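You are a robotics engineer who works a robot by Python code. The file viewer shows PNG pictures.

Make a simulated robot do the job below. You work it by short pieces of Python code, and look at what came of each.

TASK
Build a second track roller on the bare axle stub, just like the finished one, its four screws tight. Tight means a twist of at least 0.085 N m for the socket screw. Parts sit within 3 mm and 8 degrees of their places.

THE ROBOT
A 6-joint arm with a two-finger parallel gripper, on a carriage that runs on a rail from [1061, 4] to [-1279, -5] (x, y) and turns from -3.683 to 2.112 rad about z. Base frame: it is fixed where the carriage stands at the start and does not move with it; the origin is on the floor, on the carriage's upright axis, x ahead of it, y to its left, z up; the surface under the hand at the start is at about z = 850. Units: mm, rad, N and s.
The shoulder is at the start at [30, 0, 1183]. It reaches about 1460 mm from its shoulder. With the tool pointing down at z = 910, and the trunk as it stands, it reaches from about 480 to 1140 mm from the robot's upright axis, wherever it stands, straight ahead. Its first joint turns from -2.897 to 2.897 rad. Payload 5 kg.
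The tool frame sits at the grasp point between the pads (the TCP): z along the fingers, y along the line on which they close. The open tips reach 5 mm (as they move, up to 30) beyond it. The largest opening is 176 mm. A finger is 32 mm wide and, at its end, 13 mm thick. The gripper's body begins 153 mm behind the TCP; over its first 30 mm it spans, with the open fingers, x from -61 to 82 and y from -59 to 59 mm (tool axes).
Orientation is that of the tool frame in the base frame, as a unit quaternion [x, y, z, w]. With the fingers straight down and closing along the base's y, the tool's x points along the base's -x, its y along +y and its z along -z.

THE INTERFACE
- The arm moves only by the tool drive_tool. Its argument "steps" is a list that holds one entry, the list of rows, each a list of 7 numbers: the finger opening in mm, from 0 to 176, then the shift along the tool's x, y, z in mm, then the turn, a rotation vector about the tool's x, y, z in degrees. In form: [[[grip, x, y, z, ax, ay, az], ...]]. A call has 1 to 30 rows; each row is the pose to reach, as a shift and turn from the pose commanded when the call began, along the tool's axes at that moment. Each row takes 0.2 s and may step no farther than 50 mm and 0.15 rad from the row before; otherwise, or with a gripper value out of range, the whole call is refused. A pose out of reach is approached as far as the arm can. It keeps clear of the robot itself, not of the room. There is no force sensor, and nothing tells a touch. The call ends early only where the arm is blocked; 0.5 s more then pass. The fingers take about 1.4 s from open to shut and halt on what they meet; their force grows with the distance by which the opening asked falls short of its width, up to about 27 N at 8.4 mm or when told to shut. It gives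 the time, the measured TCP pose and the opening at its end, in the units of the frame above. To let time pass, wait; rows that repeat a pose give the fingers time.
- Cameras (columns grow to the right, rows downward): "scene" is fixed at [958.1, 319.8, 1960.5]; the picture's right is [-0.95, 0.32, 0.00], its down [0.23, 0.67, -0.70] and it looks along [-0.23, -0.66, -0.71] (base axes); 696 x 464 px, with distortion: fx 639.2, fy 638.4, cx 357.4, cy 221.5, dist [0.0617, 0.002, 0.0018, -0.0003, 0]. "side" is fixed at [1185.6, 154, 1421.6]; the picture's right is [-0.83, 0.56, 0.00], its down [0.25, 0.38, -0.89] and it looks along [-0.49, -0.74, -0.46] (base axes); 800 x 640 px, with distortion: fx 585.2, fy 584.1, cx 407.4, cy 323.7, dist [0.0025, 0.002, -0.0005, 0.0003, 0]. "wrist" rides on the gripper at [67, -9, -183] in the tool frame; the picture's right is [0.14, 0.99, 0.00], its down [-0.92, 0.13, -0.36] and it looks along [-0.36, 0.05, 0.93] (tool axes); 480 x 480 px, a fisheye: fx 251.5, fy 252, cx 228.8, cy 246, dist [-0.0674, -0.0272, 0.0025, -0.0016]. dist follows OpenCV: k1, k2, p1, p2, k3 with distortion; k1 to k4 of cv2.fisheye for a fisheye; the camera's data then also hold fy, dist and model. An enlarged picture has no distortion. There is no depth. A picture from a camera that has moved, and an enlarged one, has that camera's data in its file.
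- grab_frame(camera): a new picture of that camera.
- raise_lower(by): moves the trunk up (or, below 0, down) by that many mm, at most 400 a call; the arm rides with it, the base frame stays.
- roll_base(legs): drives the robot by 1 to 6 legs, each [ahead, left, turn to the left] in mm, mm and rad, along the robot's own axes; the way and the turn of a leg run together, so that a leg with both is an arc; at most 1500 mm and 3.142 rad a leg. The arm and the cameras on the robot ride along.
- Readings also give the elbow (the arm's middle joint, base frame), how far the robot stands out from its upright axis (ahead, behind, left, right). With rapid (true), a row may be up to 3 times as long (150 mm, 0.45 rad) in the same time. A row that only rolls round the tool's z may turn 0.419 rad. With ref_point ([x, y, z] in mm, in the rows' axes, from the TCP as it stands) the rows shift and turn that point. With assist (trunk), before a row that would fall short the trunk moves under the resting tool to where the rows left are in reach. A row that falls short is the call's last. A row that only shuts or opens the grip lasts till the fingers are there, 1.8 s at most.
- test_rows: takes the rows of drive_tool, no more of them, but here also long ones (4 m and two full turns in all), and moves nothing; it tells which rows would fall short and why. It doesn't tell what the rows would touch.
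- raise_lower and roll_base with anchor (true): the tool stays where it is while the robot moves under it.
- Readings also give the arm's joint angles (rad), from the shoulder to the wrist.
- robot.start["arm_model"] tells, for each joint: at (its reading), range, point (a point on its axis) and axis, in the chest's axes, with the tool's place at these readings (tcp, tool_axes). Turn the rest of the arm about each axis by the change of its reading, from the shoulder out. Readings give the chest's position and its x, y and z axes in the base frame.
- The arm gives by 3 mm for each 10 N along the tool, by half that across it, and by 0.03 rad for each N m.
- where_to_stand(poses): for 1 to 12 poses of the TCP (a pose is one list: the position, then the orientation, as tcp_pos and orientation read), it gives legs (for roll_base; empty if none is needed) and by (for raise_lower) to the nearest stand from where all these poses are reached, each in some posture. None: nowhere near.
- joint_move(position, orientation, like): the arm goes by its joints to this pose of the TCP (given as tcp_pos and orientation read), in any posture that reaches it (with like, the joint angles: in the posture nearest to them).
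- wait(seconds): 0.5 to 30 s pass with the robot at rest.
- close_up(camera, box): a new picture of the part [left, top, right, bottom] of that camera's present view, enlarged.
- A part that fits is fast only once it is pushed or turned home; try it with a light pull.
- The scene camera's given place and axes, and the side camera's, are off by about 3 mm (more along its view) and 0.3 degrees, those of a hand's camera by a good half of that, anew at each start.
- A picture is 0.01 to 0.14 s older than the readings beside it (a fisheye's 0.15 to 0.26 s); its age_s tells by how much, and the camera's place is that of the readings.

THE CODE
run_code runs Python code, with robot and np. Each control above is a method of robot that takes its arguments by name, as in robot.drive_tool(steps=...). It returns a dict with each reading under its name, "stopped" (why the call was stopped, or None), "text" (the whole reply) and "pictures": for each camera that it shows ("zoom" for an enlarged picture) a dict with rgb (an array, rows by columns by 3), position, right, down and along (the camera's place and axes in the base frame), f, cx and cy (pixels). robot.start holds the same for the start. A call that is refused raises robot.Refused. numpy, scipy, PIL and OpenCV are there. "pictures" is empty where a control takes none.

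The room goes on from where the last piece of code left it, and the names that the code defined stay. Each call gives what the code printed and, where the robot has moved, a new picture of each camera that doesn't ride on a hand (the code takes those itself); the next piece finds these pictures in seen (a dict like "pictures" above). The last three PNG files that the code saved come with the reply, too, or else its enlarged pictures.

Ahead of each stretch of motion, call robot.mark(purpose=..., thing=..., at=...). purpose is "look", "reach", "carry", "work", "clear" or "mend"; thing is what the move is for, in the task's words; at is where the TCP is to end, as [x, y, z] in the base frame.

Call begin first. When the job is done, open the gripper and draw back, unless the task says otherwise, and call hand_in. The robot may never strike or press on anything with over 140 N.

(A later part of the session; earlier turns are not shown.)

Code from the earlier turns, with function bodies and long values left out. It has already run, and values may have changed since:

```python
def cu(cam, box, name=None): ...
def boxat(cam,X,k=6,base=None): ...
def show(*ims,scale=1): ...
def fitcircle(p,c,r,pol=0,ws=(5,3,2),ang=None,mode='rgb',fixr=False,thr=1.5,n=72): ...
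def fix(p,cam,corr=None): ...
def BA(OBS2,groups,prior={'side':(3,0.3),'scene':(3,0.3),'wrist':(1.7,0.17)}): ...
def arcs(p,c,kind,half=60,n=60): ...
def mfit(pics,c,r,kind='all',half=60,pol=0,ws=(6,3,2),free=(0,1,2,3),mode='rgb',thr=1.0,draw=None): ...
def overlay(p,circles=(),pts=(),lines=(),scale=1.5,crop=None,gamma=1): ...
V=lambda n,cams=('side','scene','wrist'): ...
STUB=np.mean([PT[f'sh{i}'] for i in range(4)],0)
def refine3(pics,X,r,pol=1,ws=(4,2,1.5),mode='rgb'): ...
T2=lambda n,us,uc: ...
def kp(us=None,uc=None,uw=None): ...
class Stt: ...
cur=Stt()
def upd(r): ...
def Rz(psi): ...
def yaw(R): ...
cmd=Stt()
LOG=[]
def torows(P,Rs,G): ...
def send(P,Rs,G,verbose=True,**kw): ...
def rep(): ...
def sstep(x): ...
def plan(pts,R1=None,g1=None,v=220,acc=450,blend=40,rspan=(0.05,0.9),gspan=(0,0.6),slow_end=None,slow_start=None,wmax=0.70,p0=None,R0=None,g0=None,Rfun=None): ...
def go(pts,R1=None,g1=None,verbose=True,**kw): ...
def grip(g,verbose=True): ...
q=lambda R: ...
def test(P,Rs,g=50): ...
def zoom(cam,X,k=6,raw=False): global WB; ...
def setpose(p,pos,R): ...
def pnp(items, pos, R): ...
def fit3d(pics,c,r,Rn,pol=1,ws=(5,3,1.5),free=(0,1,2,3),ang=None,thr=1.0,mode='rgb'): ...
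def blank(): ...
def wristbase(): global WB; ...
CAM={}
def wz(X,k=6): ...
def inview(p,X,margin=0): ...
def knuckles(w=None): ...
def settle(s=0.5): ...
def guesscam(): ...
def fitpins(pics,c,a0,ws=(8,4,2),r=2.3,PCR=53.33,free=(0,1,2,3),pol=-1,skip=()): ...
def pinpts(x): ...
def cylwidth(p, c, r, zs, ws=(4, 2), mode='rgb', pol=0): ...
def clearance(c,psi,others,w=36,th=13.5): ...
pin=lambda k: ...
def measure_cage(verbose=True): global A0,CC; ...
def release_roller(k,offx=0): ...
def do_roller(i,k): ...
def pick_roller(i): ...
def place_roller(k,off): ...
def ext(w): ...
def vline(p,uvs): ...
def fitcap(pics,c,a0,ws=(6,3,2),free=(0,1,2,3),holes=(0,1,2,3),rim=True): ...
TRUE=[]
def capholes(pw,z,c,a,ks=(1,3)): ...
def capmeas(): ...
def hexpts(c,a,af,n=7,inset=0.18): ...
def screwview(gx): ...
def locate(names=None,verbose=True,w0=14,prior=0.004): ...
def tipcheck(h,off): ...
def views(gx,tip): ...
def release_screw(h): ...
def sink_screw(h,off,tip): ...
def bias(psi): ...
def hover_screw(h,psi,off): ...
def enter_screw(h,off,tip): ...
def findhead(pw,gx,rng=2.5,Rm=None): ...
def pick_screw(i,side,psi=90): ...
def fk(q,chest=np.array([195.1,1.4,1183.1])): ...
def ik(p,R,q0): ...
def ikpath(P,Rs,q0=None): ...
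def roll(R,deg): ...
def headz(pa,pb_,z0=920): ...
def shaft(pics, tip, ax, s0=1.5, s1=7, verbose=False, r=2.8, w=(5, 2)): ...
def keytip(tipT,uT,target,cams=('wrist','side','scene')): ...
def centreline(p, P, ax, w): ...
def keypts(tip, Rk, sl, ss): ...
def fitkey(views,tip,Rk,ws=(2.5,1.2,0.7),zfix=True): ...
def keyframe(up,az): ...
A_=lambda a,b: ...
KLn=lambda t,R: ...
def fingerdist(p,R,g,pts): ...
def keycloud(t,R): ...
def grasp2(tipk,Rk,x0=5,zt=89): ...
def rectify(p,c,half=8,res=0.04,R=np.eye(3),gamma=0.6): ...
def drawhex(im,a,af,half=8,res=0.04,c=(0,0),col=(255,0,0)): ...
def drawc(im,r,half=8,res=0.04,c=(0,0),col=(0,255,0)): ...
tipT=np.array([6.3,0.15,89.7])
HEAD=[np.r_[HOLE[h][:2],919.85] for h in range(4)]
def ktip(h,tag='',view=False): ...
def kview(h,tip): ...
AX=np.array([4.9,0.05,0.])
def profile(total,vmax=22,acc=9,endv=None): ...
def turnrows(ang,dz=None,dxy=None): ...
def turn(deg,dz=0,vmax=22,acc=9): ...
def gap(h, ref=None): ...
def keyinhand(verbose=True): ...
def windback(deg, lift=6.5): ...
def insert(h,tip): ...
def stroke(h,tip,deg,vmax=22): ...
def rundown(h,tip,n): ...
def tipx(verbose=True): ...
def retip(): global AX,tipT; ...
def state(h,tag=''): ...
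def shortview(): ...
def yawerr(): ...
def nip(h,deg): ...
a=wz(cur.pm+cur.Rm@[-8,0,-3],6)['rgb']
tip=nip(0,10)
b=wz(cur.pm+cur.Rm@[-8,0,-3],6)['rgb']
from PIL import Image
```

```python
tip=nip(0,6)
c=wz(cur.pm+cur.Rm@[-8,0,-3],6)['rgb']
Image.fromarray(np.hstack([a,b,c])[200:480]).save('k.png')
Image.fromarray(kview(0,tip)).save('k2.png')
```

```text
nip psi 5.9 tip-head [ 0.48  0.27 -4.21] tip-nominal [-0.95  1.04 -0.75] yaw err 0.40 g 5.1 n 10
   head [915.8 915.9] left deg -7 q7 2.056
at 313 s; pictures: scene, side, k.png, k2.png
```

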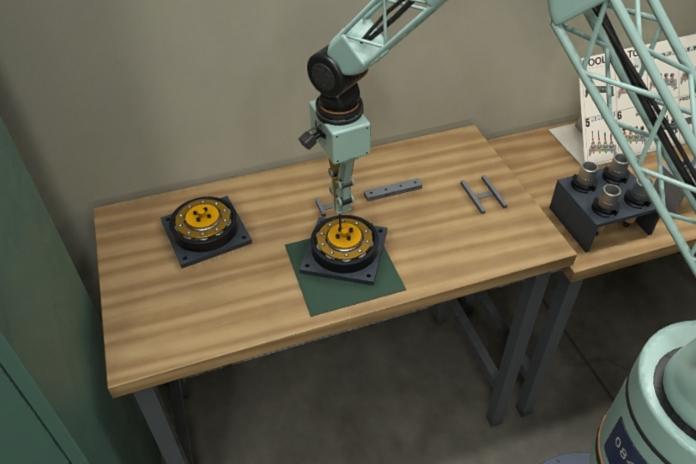

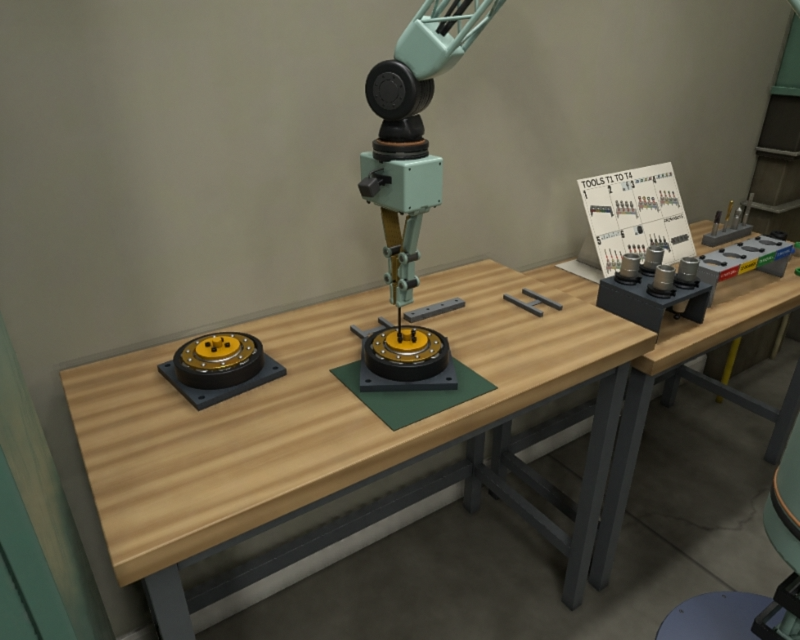

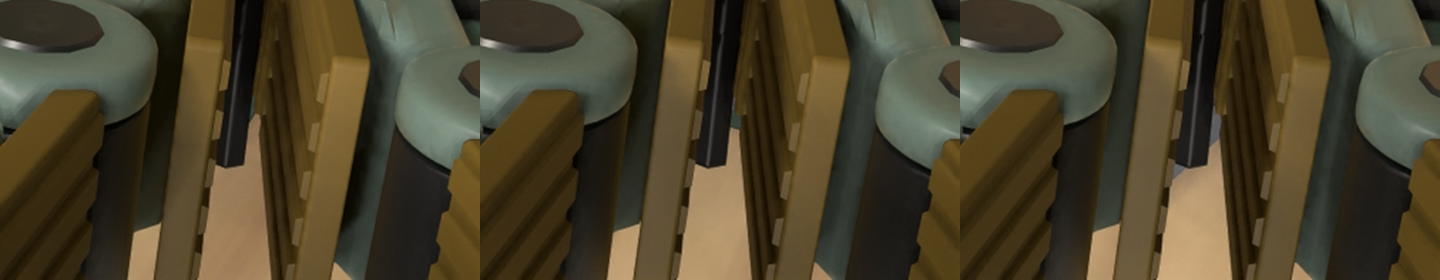

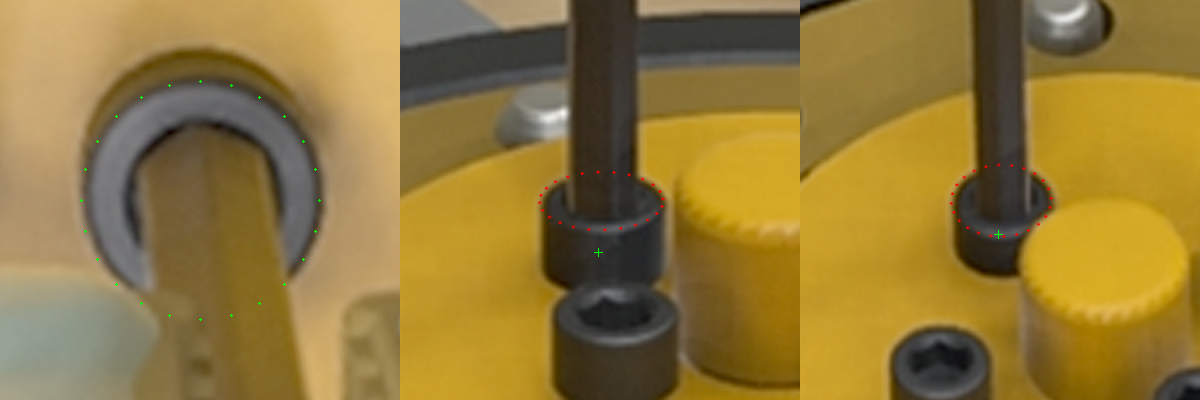

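```python
pos,Rc=CAM[cur.t]
BOXK=boxat('wrist',cur.pm+cur.Rm@[-8,0,-3],6,setpose(wristbase(),pos,Rc)); print(BOXK)
KP=[]
def kp():
    im=cu('wrist',BOXK)['rgb']; KP.append((yaw(cmd.R),im)); return im
def kshow(n=3):
    Image.fromarray(np.hstack([np.array(Image.fromarray(im[240:400,150:390]).resize((480,320),Image.BICUBIC)) for _,im in KP[-n:]])).save('k.png')
kp(); tip=nip(0,10); kp(); kshow()
Image.fromarray(kview(0,tip)).save('k2.png')
```

```text
[190, 215, 270, 295]
nip psi -4.1 tip-head [ 0.49  0.34 -4.11] tip-nominal [-0.93  1.36 -0.63] yaw err 0.30 g 5.1 n 10
   head [915.81 915.87] left deg -11 q7 2.232
at 314 s; pictures: scene, side, k.png, k2.png
```

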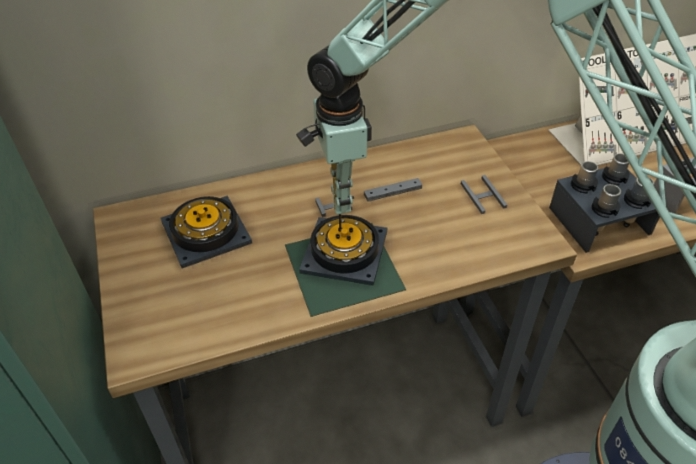

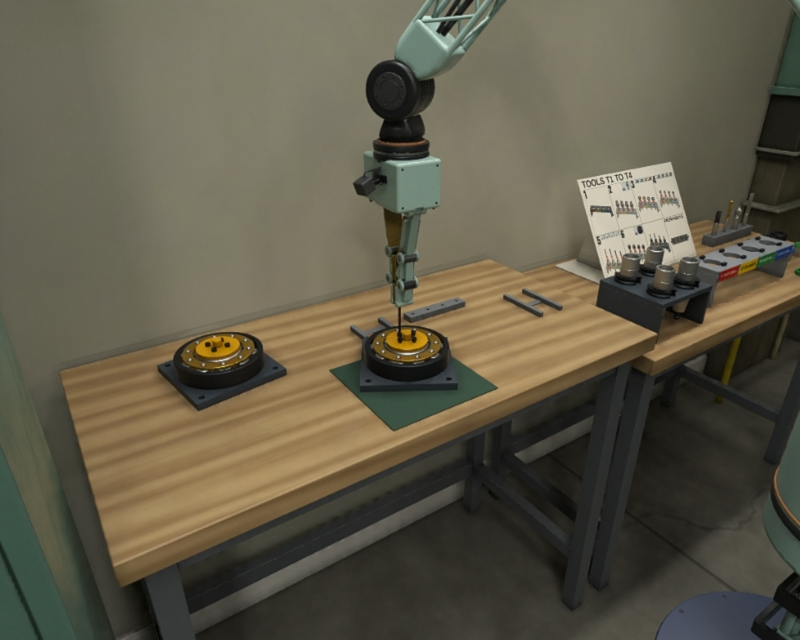

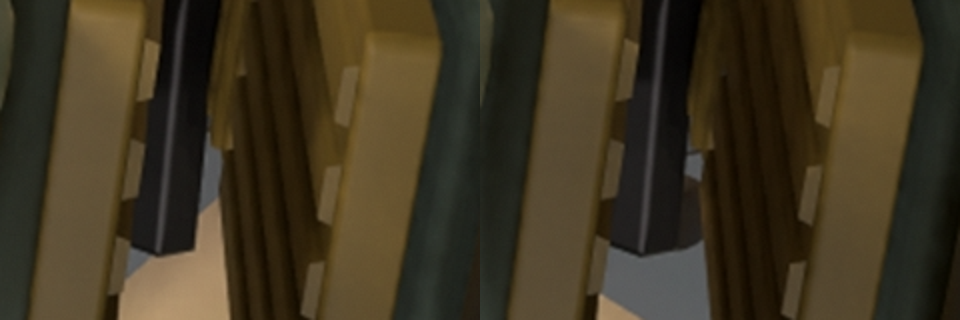

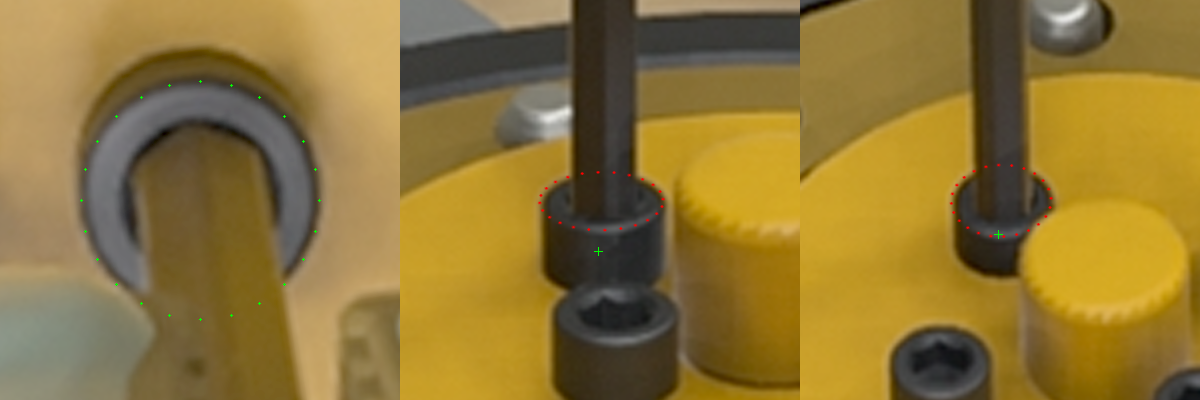

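```python
tip=nip(0,15); kp(); kshow()
Image.fromarray(kview(0,tip)).save('k2.png')
```

```text
nip psi -19.1 tip-head [ 0.7   0.46 -4.31] tip-nominal [-0.62  1.83 -0.81] yaw err 0.29 g 5.7 n 12
   head [915.78 915.86] left deg -18 q7 2.492
at 316 s; pictures: scene, side, k.png, k2.png
```

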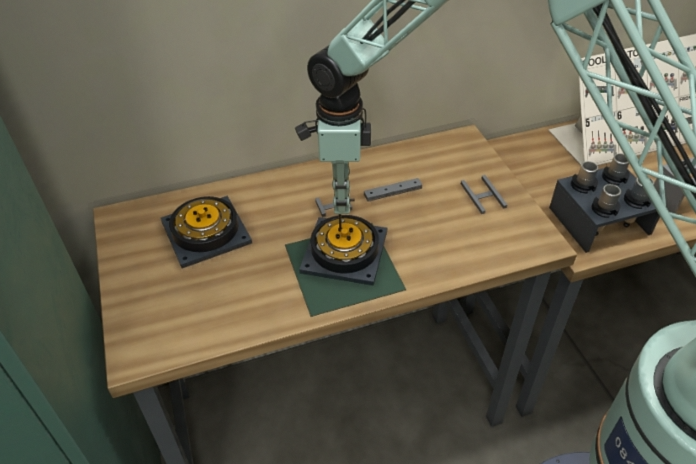

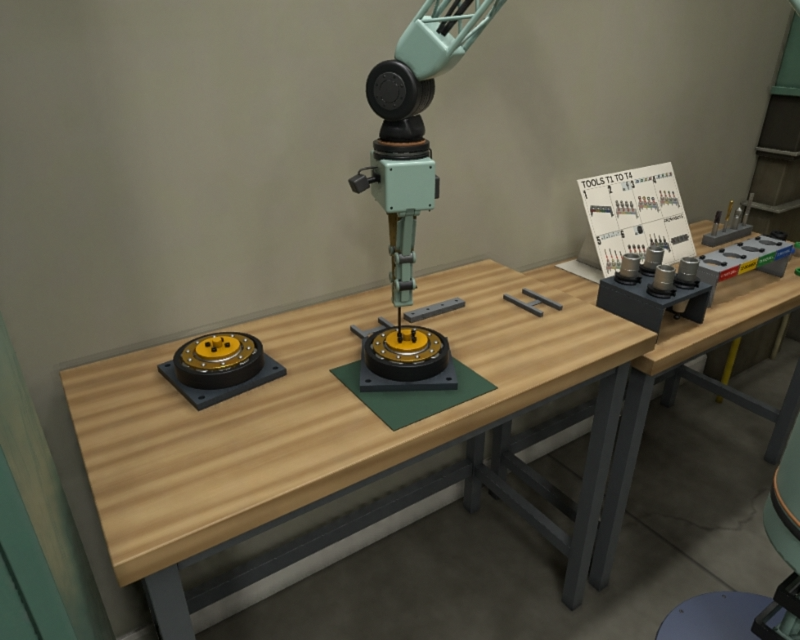

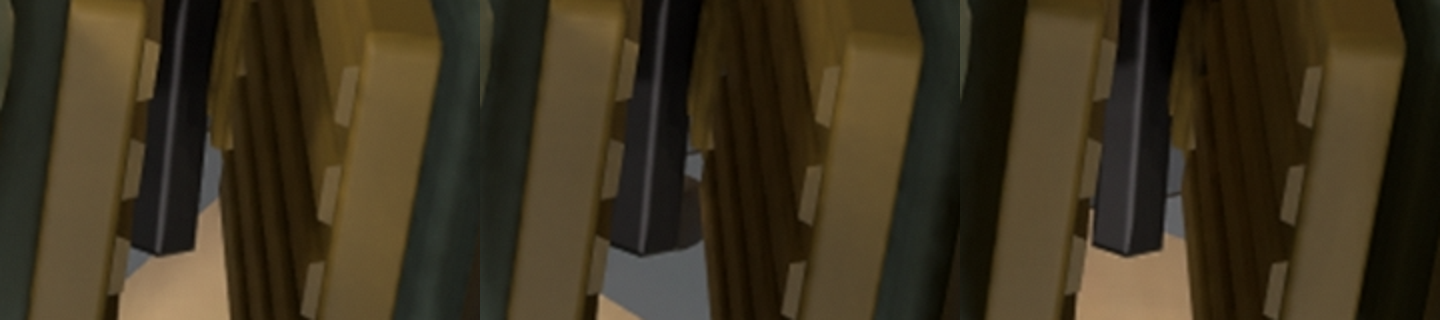

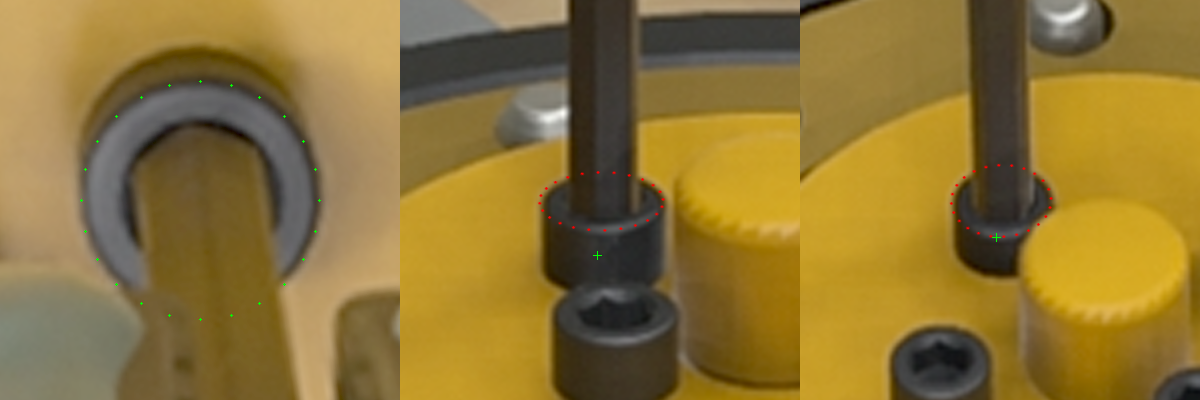

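```python
OFF=np.array([-0.3,2.5,-1.0])
def psi_now():
    y=yaw(cmd.R); return y if not (cur.q[6]<-1.0 and y<0) else y+360
def nextscrew(h,tip,psi1,ease=6.):
    psi0=psi_now(); tot=psi1-psi0
    R1=roll(cmd.R,-tot); p1=HEAD[h]+[0,0,3.6]-R1@tipT-OFF
    robot.mark(purpose='carry',thing='hex key',at=[float(x) for x in p1])
    c0=cmd.p+cmd.R@AX; c1=p1+R1@AX; d=c1-c0
    ang=-ease+profile(-(tot-ease),24,12); n=len(ang)
    top=931-tip[2]
    s=np.clip((np.arange(1,n+1)-2.5)/(n-5.5),0,1); s=s*s*(3-2*s)
    up=np.clip(np.arange(1,n+1)/3.5,0,1); dn=np.clip((np.arange(1,n+1)-(n-3.5))/3.5,0,1); dn=dn*dn*(3-2*dn)
    dz=7+(top-7)*up+(d[2]-top)*dn
    a=np.r_[-ease*0.6,-ease,-ease,-ease,ang]; dz=np.r_[0,0,3.0,7,dz]; dxy=np.r_[np.zeros(4),s][:,None]*d[:2]
    return turnrows(a,dz,dxy)
print(psi_now(),HEAD)
P,Rs,G=nextscrew(2,tip,283.9)
for p,R in zip(P,Rs): print(np.round(p+R@tipT+OFF,1),round(yaw(R),1))
```

```text
-19.100000000000094 [array([ 666.25, -644.12,  915.82]), array([ 644.37, -630.95,  919.85]), array([ 657.51, -609.2 ,  919.85]), array([ 679.24, -622.32,  919.85])]
[ 667.3 -642.9  911.3] -15.5
[ 667.3 -642.9  911.3] -13.1
[ 667.3 -642.9  914.3] -13.1
[ 667.3 -642.9  918.3] -13.1
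[ 667.4 -642.6  921.9] -1.7
[ 667.3 -642.   925.5] 21.2
[ 667.  -641.2  929. ] 44.0
[ 665.9 -638.3  930.8] 66.9
[ 664.3 -633.8  930.8] 89.7
[ 662.3 -628.3  930.8] 112.6
[ 660.3 -622.5  930.8] 135.4
[ 658.5 -617.1  930.8] 158.2
[ 657.1 -612.6  930.8] -178.9
[ 656.3 -609.6  930.8] -156.1
[ 656.2 -608.8  930.4] -133.2
[ 656.7 -609.1  927.9] -110.4
[ 657.2 -609.2  924.9] -87.5
[ 657.5 -609.2  923.4] -76.1
at 316 s; pictures: none, as the robot has not moved
```

```python
send(P,Rs,G,verbose=False,rapid=True); settle()
tip=ktip(2,'hover'); print('tipT before',tipT); tip=retip(); print('tipT',tipT,'tip-head',tip-HEAD[2],cur.q)
kp(); kshow()
Image.fromarray(kview(2,tip)).save('k2.png')
pa,pb_=zoom('side',STUB+[0,0,15]),zoom('scene',STUB+[0,0,15]); print([gap(h) for h in range(4)])
```

```text
hover psi -76.1 tip-head [0.09 0.75 2.98] tip-nominal [-0.21  3.25 -1.62] yaw err -0.04 g 4.8 n 14
tipT before [ 6.67  0.15 89.7 ]
  tip dx -0.66 score 0.32
tipT [ 6.16  0.15 89.7 ] tip-head [-0.03  1.25  2.98] [0.953, 0.621, 0.0, 1.845, 0.0, 0.677, -2.761]
[array([915.78, 915.88]), array([919.85, 919.95]), array([919.81, 919.97]), array([919.79, 920.01])]
at 321 s; pictures: scene, side, k.png, k2.png
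```

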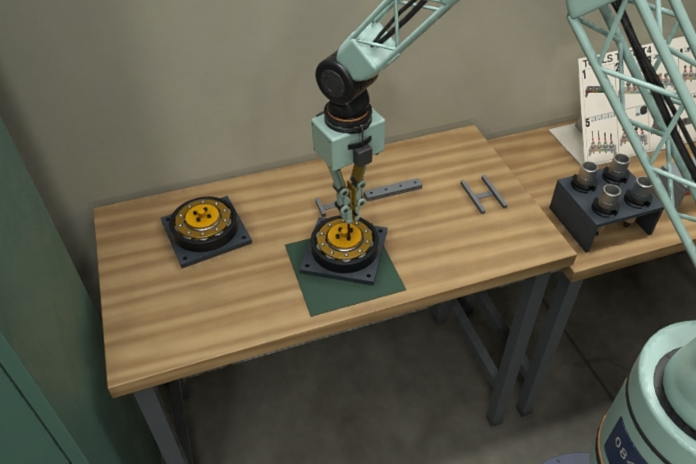

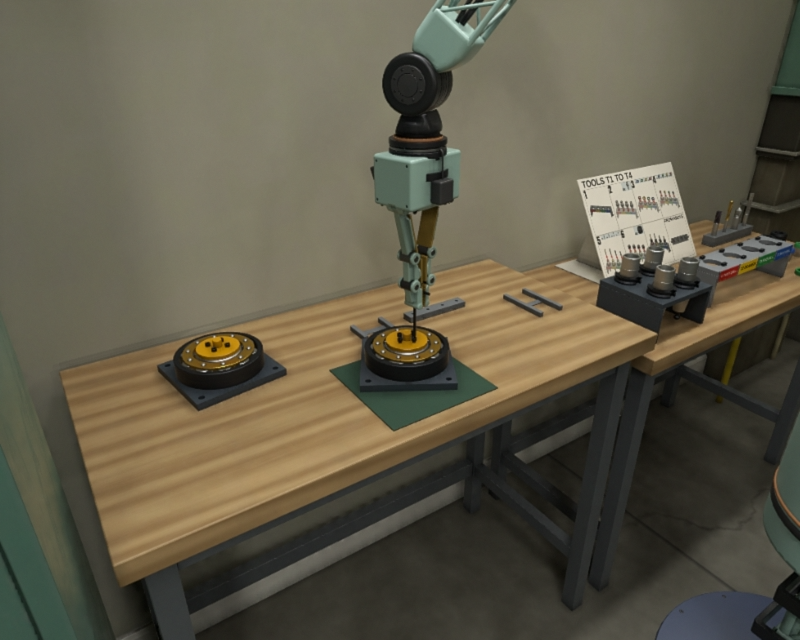

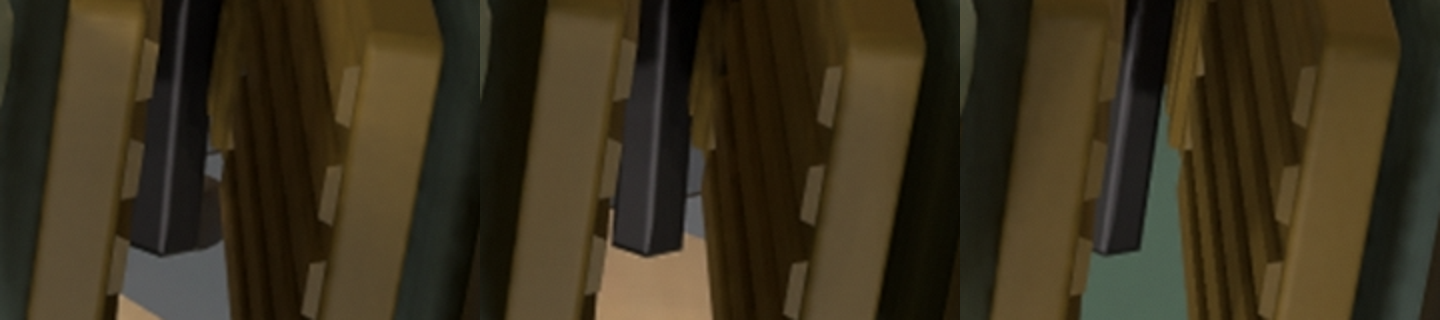

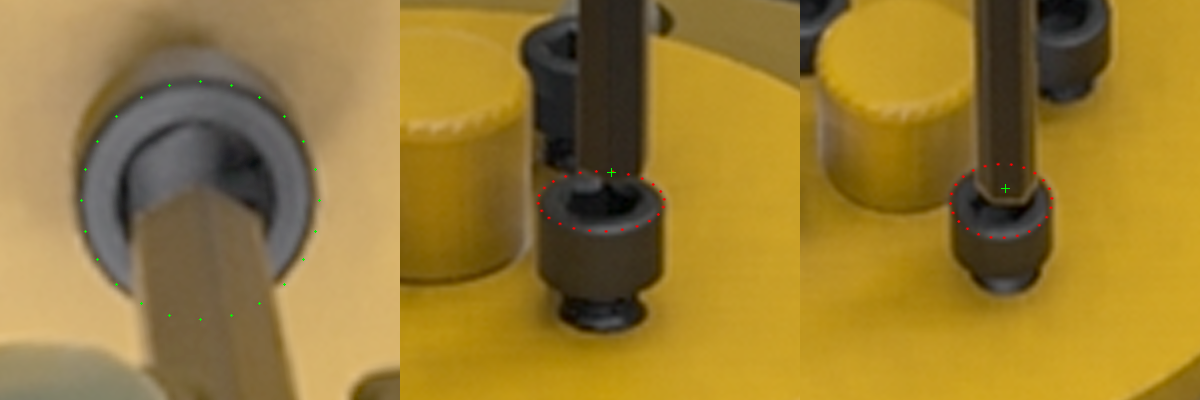

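```python
HEAD[2][2]=919.88
HEAD[2][:2]+= -0.15*cur.Rm[:2,1]
robot.mark(purpose='work',thing='socket screw',at=[float(x) for x in cmd.p+[0,0,-7]])
tip=ktip(2,'aim')
tip=rundown(2,tip,2)
tip=retip(); print(tipT,tip-HEAD[2])
Image.fromarray(kview(2,tip)).save('k2.png')
```

```text
aim psi -76.1 tip-head [-0.18  1.2   2.97] tip-nominal [-0.21  3.24 -1.6 ] yaw err -0.04 g 4.8 n 14
 re-aim psi -76.1 tip-head [ 0.28 -0.51  1.4 ] tip-nominal [ 0.1   2.55 -1.2 ] yaw err 0.02 g 4.8 n 13
 in psi -76.1 tip-head [-0.17 -0.26 -3.2 ] tip-nominal [-0.11  2.37 -1.5 ] yaw err 0.43 g 4.8 n 12
stroke psi -16.1 tip-head [-0.42 -0.14 -4.13] tip-nominal [-1.44  1.59 -1.01] yaw err 0.53 g 4.8 n 13
   head [919.11 919.13] sank 0.76 left deg 1169
back psi -76.1 tip-head [-0.12 -0.72  4.04] tip-nominal [-0.06  1.91  0.16] yaw err -0.17 g 4.8 n 13
 in psi -76.1 tip-head [-0.02 -0.35 -3.76] tip-nominal [-0.06  1.67 -0.71] yaw err 0.36 g 4.8 n 12
stroke psi -16.1 tip-head [ 0.06  0.26 -4.1 ] tip-nominal [-1.06  1.38 -0.28] yaw err 0.43 g 4.8 n 13
   head [918.26 918.26] sank 0.85 left deg 862
back psi -76.1 tip-head [0.34 0.6  1.57] tip-nominal [ 0.29  2.62 -1.6 ] yaw err -0.06 g 4.8 n 13
  tip dx 0.54 score 0.29
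[ 6.85  0.15 89.7 ] [ 0.5  -0.07  1.57]
at 345 s; pictures: scene, side, k2.png
```

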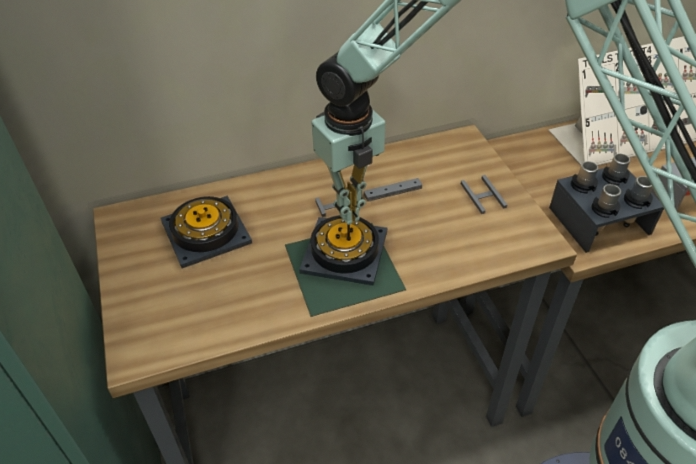

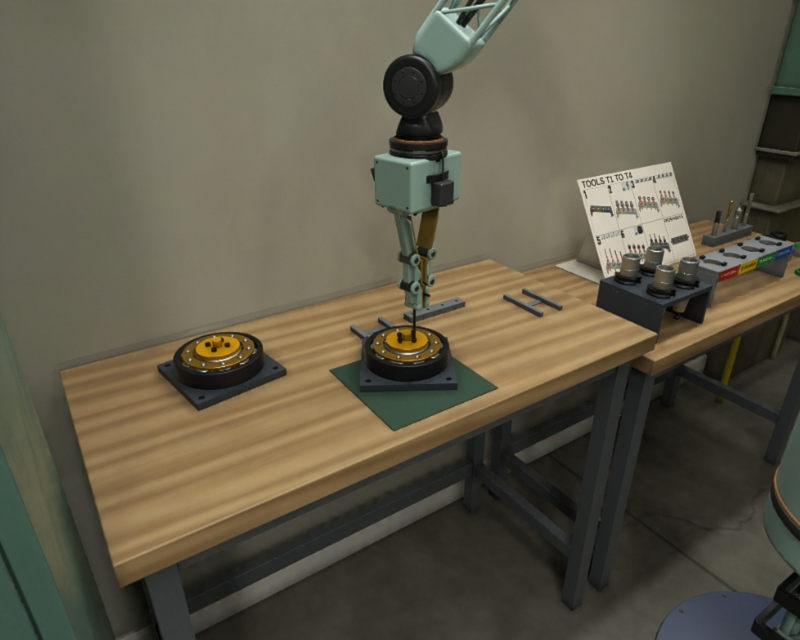

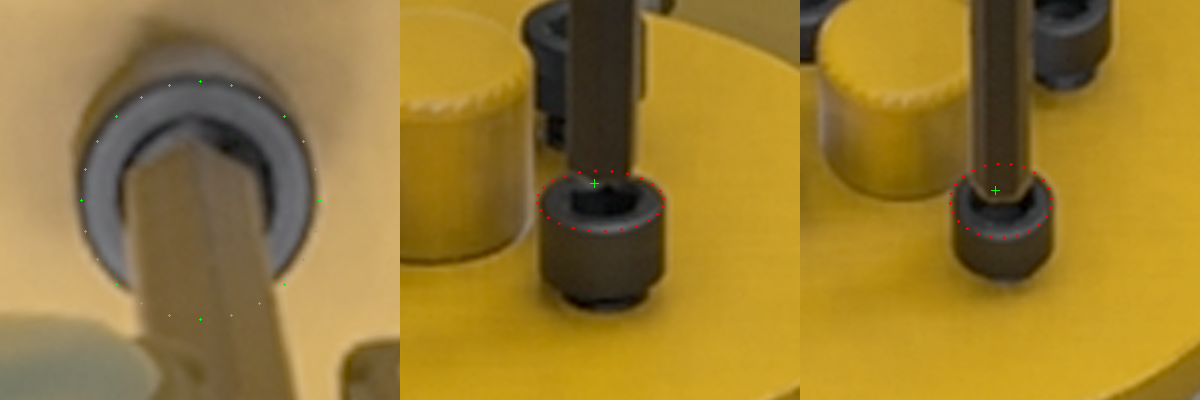

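```python
def rundown(h,tip,n,deg=300):
    for k in range(n):
        tip=insert(h,tip); tip,s=stroke(h,tip,deg); assert deg/360-0.2<s<deg/360+0.17
        windback(deg,7.6); settle(); tip=ktip(h,'back'); tip=retip()
    return tip
tip=rundown(2,tip,2)
print(tipT,tip-HEAD[2])
Image.fromarray(kview(2,tip)).save('k2.png')
```

```text
in psi -76.1 tip-head [ 0.05 -0.37 -2.79] tip-nominal [ 0.27  2.26 -1.5 ] yaw err 0.41 g 4.8 n 12
stroke psi -16.1 tip-head [-0.29  0.1  -3.74] tip-nominal [-1.15  1.83 -0.73] yaw err 0.57 g 4.8 n 13
   head [917.43 917.33] sank 0.88 left deg 544
back psi -76.1 tip-head [-0.08 -1.01  3.22] tip-nominal [ 0.14  1.62 -1.38] yaw err -0.01 g 4.8 n 13
  tip dx 0.52 score 0.28
 re-aim psi -76.1 tip-head [ 0.42 -0.72  2.22] tip-nominal [ 0.54  1.14 -0.16] yaw err -0.07 g 4.8 n 12
 in psi -76.1 tip-head [-0.13 -0.   -2.68] tip-nominal [0.35 1.25 0.06] yaw err -0.04 g 4.8 n 12
stroke psi -16.1 tip-head [ 0.45  0.03 -4.32] tip-nominal [-0.15  0.39  0.29] yaw err -0.09 g 4.8 n 13
   head [916.53 916.57] sank 0.83 left deg 244
back psi -76.1 tip-head [-0.23  1.37  2.27] tip-nominal [ 0.25  2.62 -0.72] yaw err -0.12 g 4.8 n 14
  tip dx -0.04 score 0.30
[ 7.63  0.15 89.7 ] [-0.2   1.27  2.26]
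at 368 s; pictures: scene, side, k2.png
```

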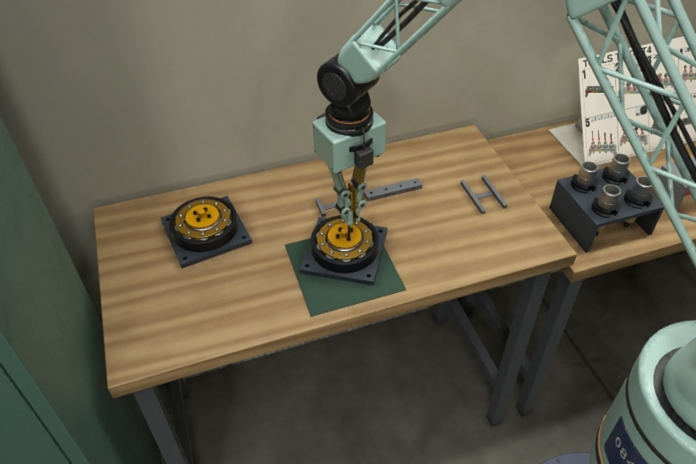

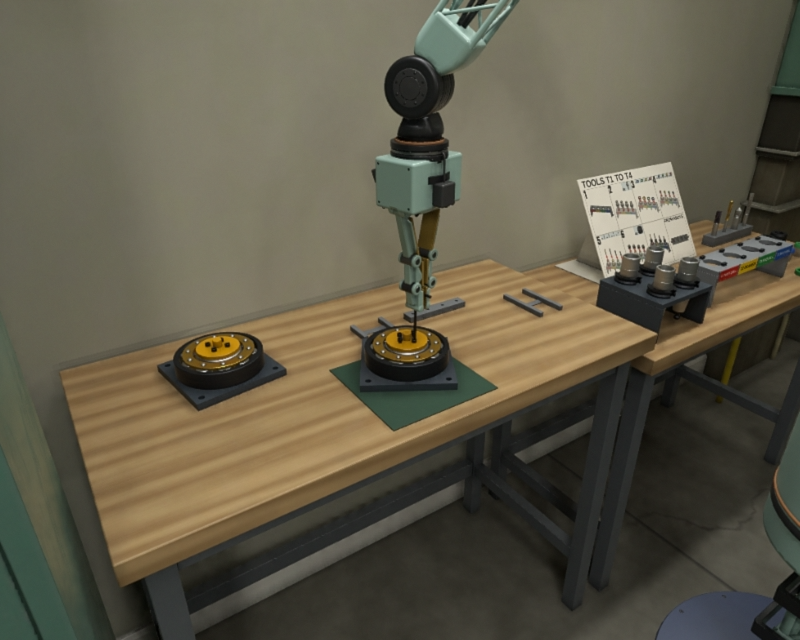

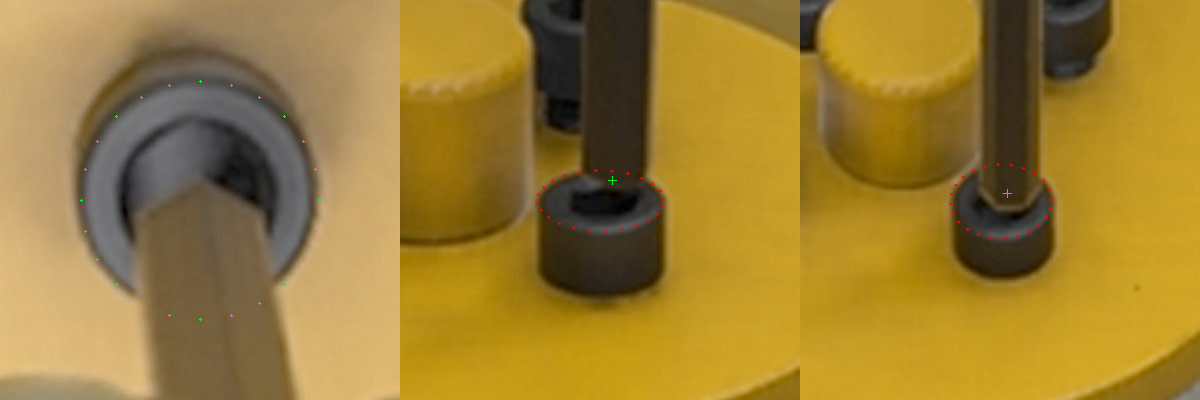

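```python
tip=insert(2,tip); tip,s=stroke(2,tip,290); kp(); kshow()
Image.fromarray(kview(2,tip)).save('k2.png')
```

```text
re-aim psi -76.1 tip-head [-0.5   0.3   1.42] tip-nominal [-0.22  2.73 -0.3 ] yaw err 0.32 g 4.8 n 12
 in psi -76.1 tip-head [ 0.15 -0.16 -2.59] tip-nominal [0.01 2.53 0.  ] yaw err 0.30 g 4.8 n 12
stroke psi -6.1 tip-head [ 0.94  0.53 -4.18] tip-nominal [-0.34  2.09  0.52] yaw err 0.42 g 5.1 n 11
   head [915.84 915.94] sank 0.66 left deg 8
at 375 s; pictures: scene, side, k.png, k2.png
```

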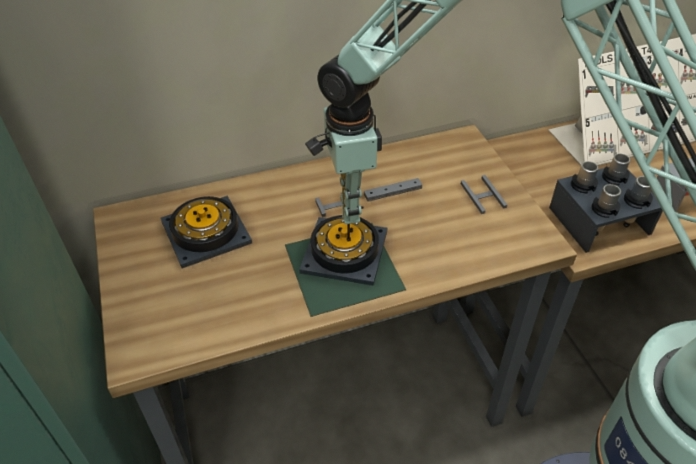

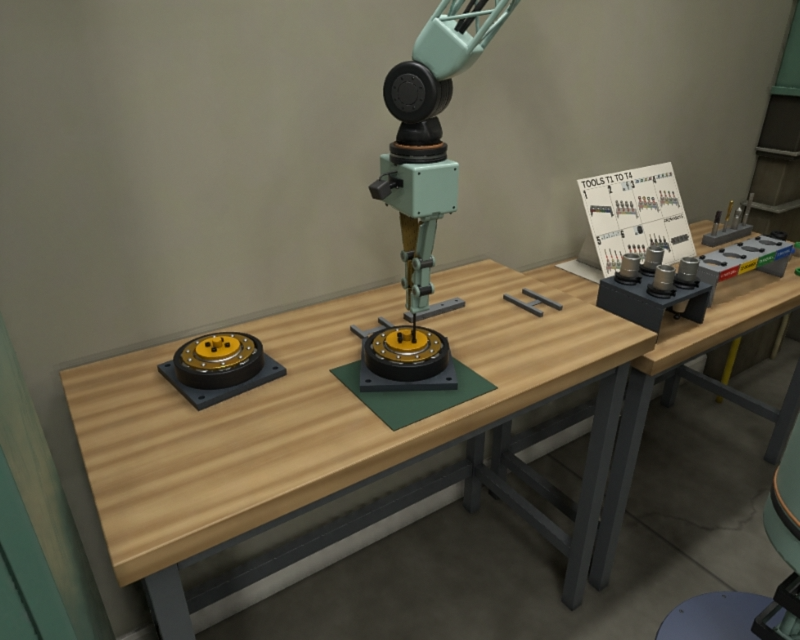

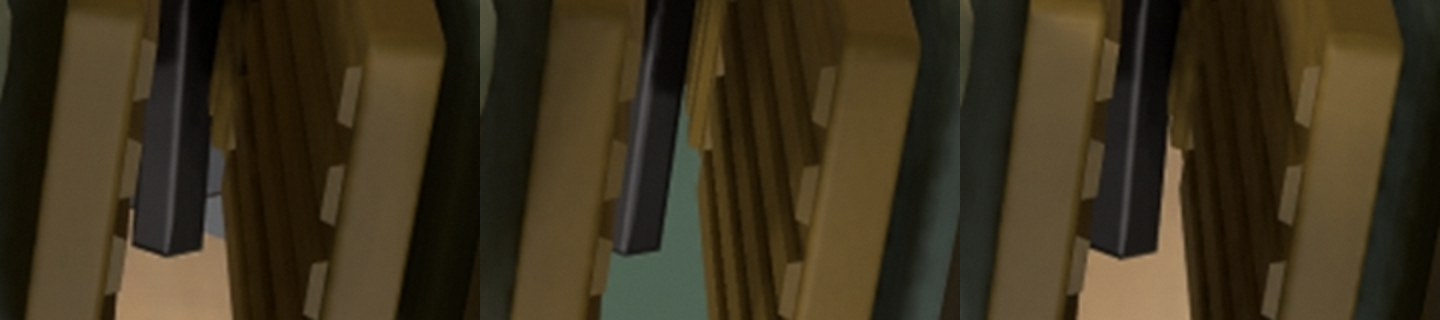

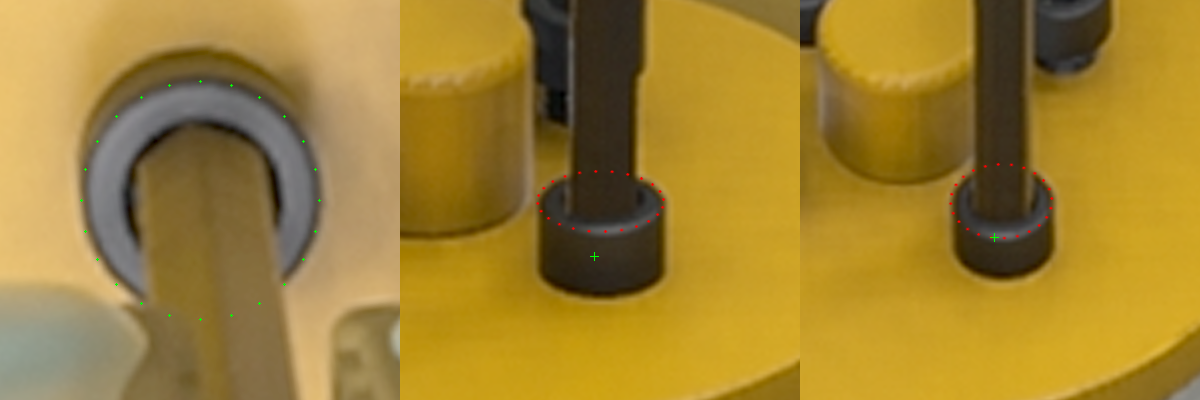

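```python
tip=nip(2,13); kp(); kshow()
```

```text
nip psi -19.1 tip-head [ 1.02  0.81 -4.36] tip-nominal [-0.18  2.66  0.32] yaw err 0.80 g 5.8 n 13
   head [915.83 915.83] left deg -14 q7 2.501
at 377 s; pictures: scene, side, k.png
```

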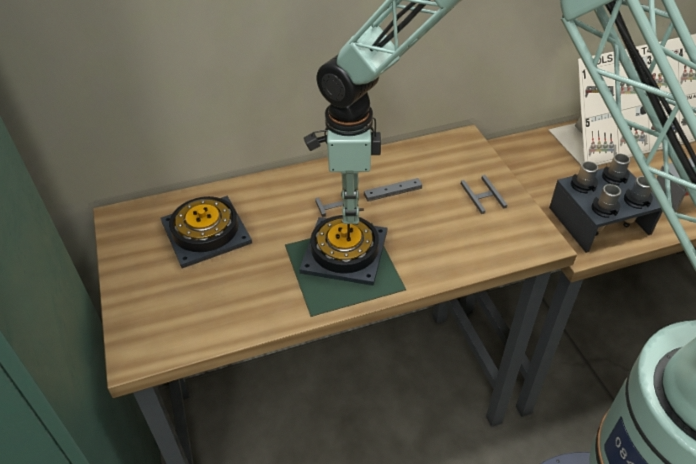

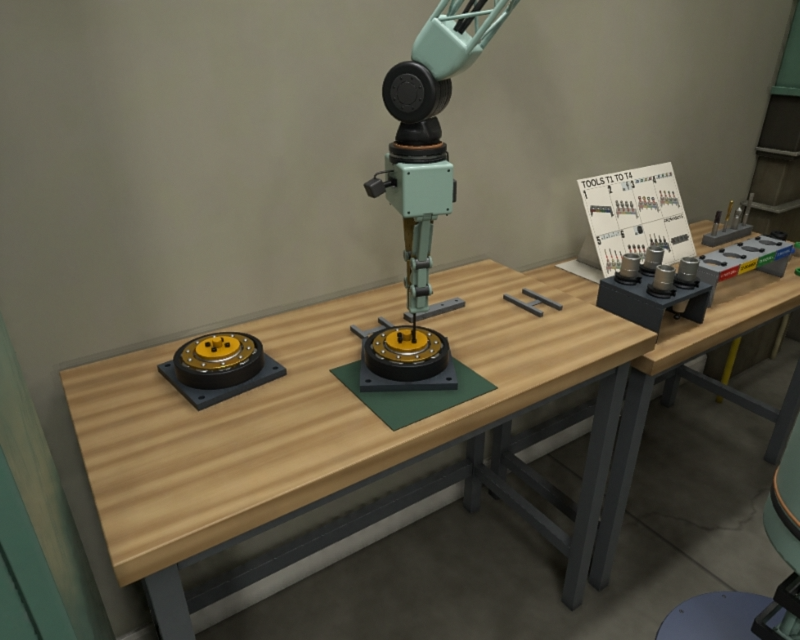

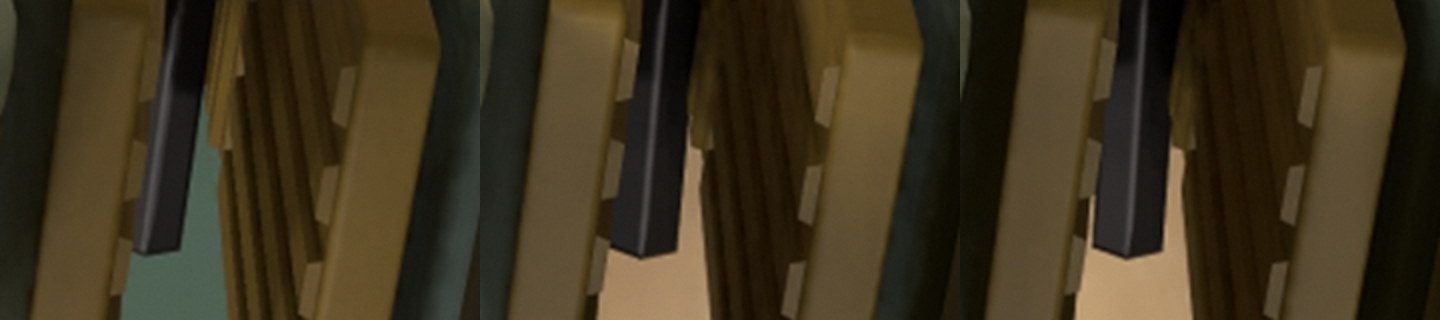

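```python
g0=cur.g; y0=yaw(cur.Rm)
tip=nip(2,3); kp(); kshow()
dth=np.radians(y0-yaw(cur.Rm)); print('turned %.2f deg, opening +%.2f, lever %.1f mm, twist >= %.2f N m'%(np.degrees(dth),cur.g-g0,(cur.g-g0)/dth,27e-3*(cur.g-g0)/dth))
```

```text
nip psi -22.1 tip-head [ 1.1   0.68 -4.34] tip-nominal [-0.06  2.6   0.36] yaw err 0.81 g 5.8 n 13
   head [915.79 915.89] left deg -10 q7 2.548
turned 2.99 deg, opening +0.00, lever 0.0 mm, twist >= 0.00 N m
at 378 s; pictures: scene, side, k.png
```

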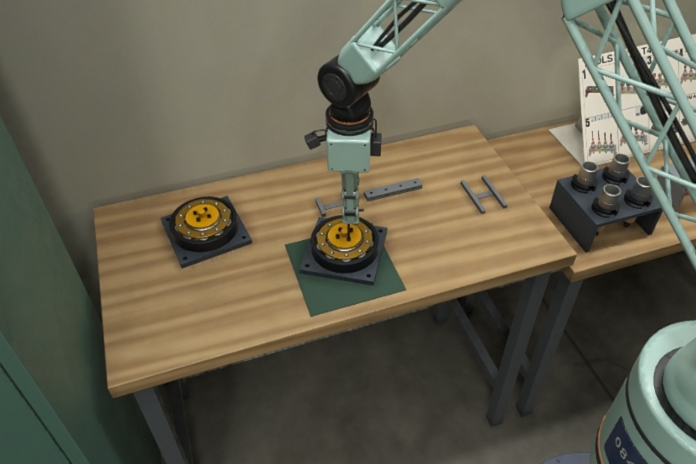

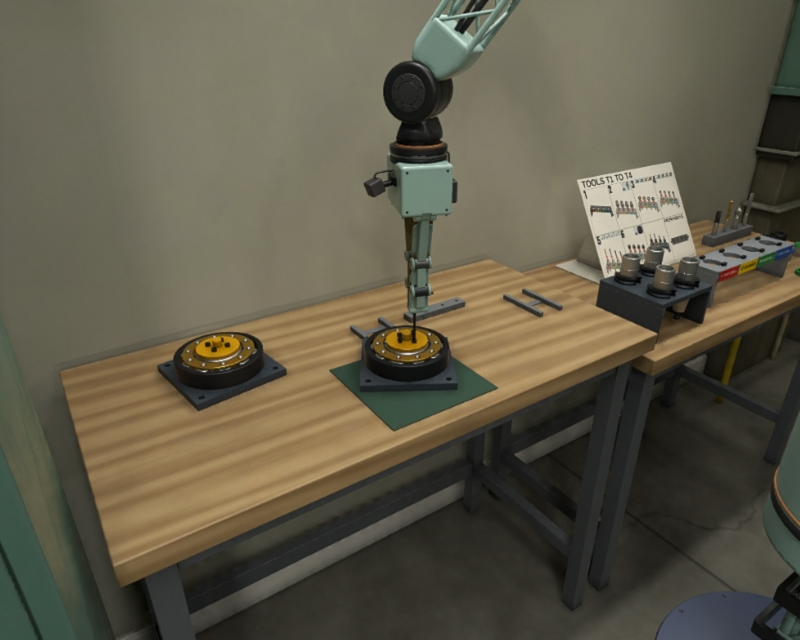

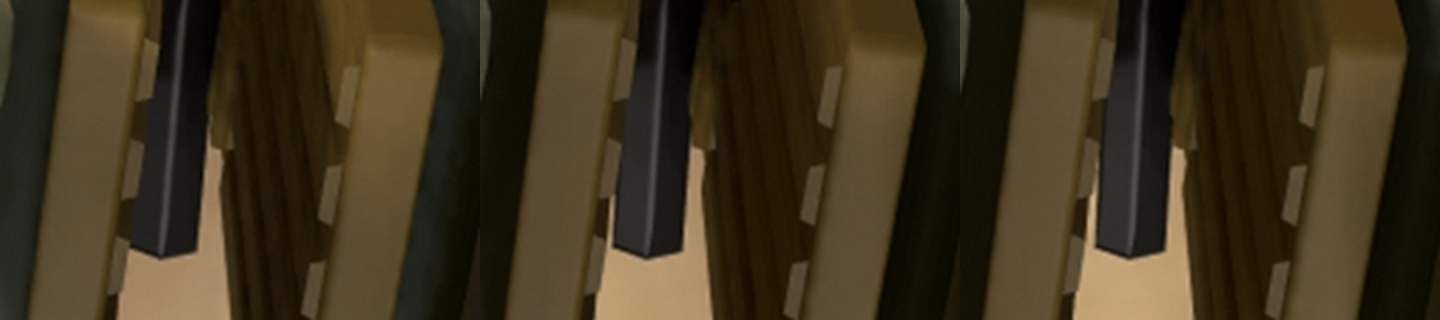

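```python
w=lambda a:(a+180)%360-180
for L in LOG[-42:]:
    print('psi %.1f'%yaw(L[1]),'enc err %.2f'%w(yaw(L[4])-yaw(L[1])),'g',L[5],'q1+q7 %.3f'%(np.degrees(L[6][6]-L[6][0])+yaw(L[1])),'z',round(L[0][2],1))
print()
for T_ in TRUE[-40:]:
    print('t %.1f'%T_[0],'psi %.1f'%yaw(T_[2]),'cam err %.2f'%w(yaw(T_[5])-yaw(T_[2])),'q %.2f'%w(np.degrees(T_[6][6]-T_[6][0])+yaw(T_[2])))
pw=wz(HEAD[2],6); im=rectify(pw,HEAD[2],R=cur.Rm[:,[1,0,2]])[:400,:400]
Image.fromarray((255*(im/255.)**0.6).astype(np.uint8)).resize((800,800),Image.BICUBIC).save('k2.png')
```

```text
psi -76.1 enc err 0.16 g 5.0 q1+q7 -290.902 z 1007.4
psi -16.1 enc err 0.36 g 5.0 q1+q7 67.724 z 1005.2
psi -76.1 enc err -0.09 g 5.0 q1+q7 -290.615 z 1012.2
psi -76.1 enc err -0.09 g 5.0 q1+q7 -290.615 z 1010.6
psi -76.1 enc err -0.09 g 5.0 q1+q7 -290.615 z 1005.9
psi -16.1 enc err 0.58 g 5.0 q1+q7 68.068 z 1003.8
psi -76.1 enc err -0.34 g 5.0 q1+q7 -290.787 z 1010.8
psi -76.1 enc err -0.25 g 5.0 q1+q7 -290.329 z 1005.1
psi -16.1 enc err 0.47 g 5.0 q1+q7 68.411 z 1003.4
psi -76.1 enc err -0.41 g 5.0 q1+q7 -290.902 z 1010.4
psi -76.1 enc err 0.16 g 5.0 q1+q7 -291.360 z 1004.3
psi 78.9 enc err 0.39 g 5.0 q1+q7 67.899 z 1002.3
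psi 63.9 enc err 0.01 g 5.0 q1+q7 68.025 z 1002.3
psi 53.9 enc err 0.26 g 5.0 q1+q7 67.823 z 1002.2
psi 45.9 enc err 0.26 g 5.0 q1+q7 67.501 z 1002.2
psi 37.9 enc err 0.27 g 5.0 q1+q7 67.121 z 1002.2
psi 29.9 enc err 0.01 g 5.0 q1+q7 68.002 z 1002.2
psi 21.9 enc err 0.25 g 5.0 q1+q7 68.138 z 1002.1
psi 11.9 enc err 0.16 g 5.1 q1+q7 67.591 z 1002.1
psi 5.9 enc err 0.29 g 5.1 q1+q7 67.837 z 1002.1
psi -4.1 enc err 0.09 g 5.1 q1+q7 67.520 z 1002.1
psi -19.1 enc err -0.01 g 5.7 q1+q7 67.302 z 1002.0
psi -76.1 enc err -0.41 g 4.8 q1+q7 -288.897 z 1014.2
psi -76.1 enc err -0.41 g 4.8 q1+q7 -289.011 z 1012.2
psi -76.1 enc err 0.23 g 4.8 q1+q7 -289.699 z 1007.9
psi -16.1 enc err 0.12 g 4.8 q1+q7 69.557 z 1005.7
psi -76.1 enc err -0.41 g 4.8 q1+q7 -289.126 z 1012.7
psi -76.1 enc err 0.16 g 4.8 q1+q7 -289.813 z 1005.8
psi -16.1 enc err 0.23 g 4.8 q1+q7 70.016 z 1004.1
psi -76.1 enc err -0.41 g 4.8 q1+q7 -288.725 z 1011.1
psi -76.1 enc err 0.16 g 4.8 q1+q7 -289.527 z 1006.7
psi -16.1 enc err 0.23 g 4.8 q1+q7 69.385 z 1004.1
psi -76.1 enc err -0.25 g 4.8 q1+q7 -289.011 z 1011.7
psi -76.1 enc err -0.25 g 4.8 q1+q7 -288.782 z 1009.5
psi -76.1 enc err -0.25 g 4.8 q1+q7 -288.782 z 1004.3
psi -16.1 enc err -0.22 g 4.8 q1+q7 70.932 z 1001.6
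psi -76.1 enc err -0.25 g 4.8 q1+q7 -288.667 z 1009.2
psi -76.1 enc err 0.23 g 4.8 q1+q7 -289.412 z 1008.0
psi -76.1 enc err 0.07 g 4.8 q1+q7 -289.183 z 1003.6
psi -6.1 enc err 0.26 g 5.1 q1+q7 69.301 z 1000.9
psi -19.1 enc err 0.57 g 5.8 q1+q7 68.964 z 1000.9
psi -22.1 enc err 0.54 g 5.8 q1+q7 68.771 z 1000.8

t 275.5 psi -76.1 cam err -0.04 q 69.38
t 280.2 psi -16.1 cam err 0.81 q 68.01
t 285.2 psi -76.1 cam err -0.03 q 69.10
t 287.1 psi -76.1 cam err 0.38 q 68.64
t 291.8 psi -16.1 cam err 0.46 q 68.07
t 296.6 psi -76.1 cam err -0.22 q 68.81
t 296.6 psi -76.1 cam err -0.22 q 68.81
t 298.4 psi -76.1 cam err 0.32 q 68.70
t 302.1 psi 78.9 cam err 0.42 q 67.84
t 303.8 psi 63.9 cam err 0.26 q 67.80
t 305.0 psi 53.9 cam err 0.38 q 67.82
t 306.2 psi 45.9 cam err 0.48 q 67.39
t 307.6 psi 37.9 cam err 0.45 q 67.18
t 308.9 psi 29.9 cam err 0.24 q 67.89
t 310.2 psi 21.9 cam err 0.35 q 68.14
t 311.6 psi 11.9 cam err 0.45 q 67.82
t 312.9 psi 5.9 cam err 0.40 q 67.61
t 314.2 psi -4.1 cam err 0.30 q 67.81
t 315.6 psi -19.1 cam err 0.29 q 67.70
t 320.8 psi -76.1 cam err -0.04 q 71.10
t 320.8 psi -76.1 cam err -0.04 q 71.10
t 321.9 psi -76.1 cam err 0.02 q 70.47
t 323.6 psi -76.1 cam err 0.43 q 70.36
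t 328.3 psi -16.1 cam err 0.53 q 69.39
t 333.1 psi -76.1 cam err -0.17 q 70.30
t 335.1 psi -76.1 cam err 0.36 q 70.30
t 339.9 psi -16.1 cam err 0.43 q 69.90
t 344.7 psi -76.1 cam err -0.06 q 71.39
t 346.3 psi -76.1 cam err 0.41 q 70.47
t 351.3 psi -16.1 cam err 0.57 q 69.61
t 356.1 psi -76.1 cam err -0.01 q 71.10
t 357.1 psi -76.1 cam err -0.07 q 71.22
t 358.8 psi -76.1 cam err -0.04 q 71.10
t 363.4 psi -16.1 cam err -0.09 q 70.93
t 368.3 psi -76.1 cam err -0.12 q 70.59
t 369.2 psi -76.1 cam err 0.32 q 70.59
t 370.7 psi -76.1 cam err 0.30 q 70.99
t 375.2 psi -6.1 cam err 0.42 q 69.36
t 376.7 psi -19.1 cam err 0.80 q 69.19
t 378.0 psi -22.1 cam err 0.81 q 68.77
at 378 s; pictures: k2.png
```

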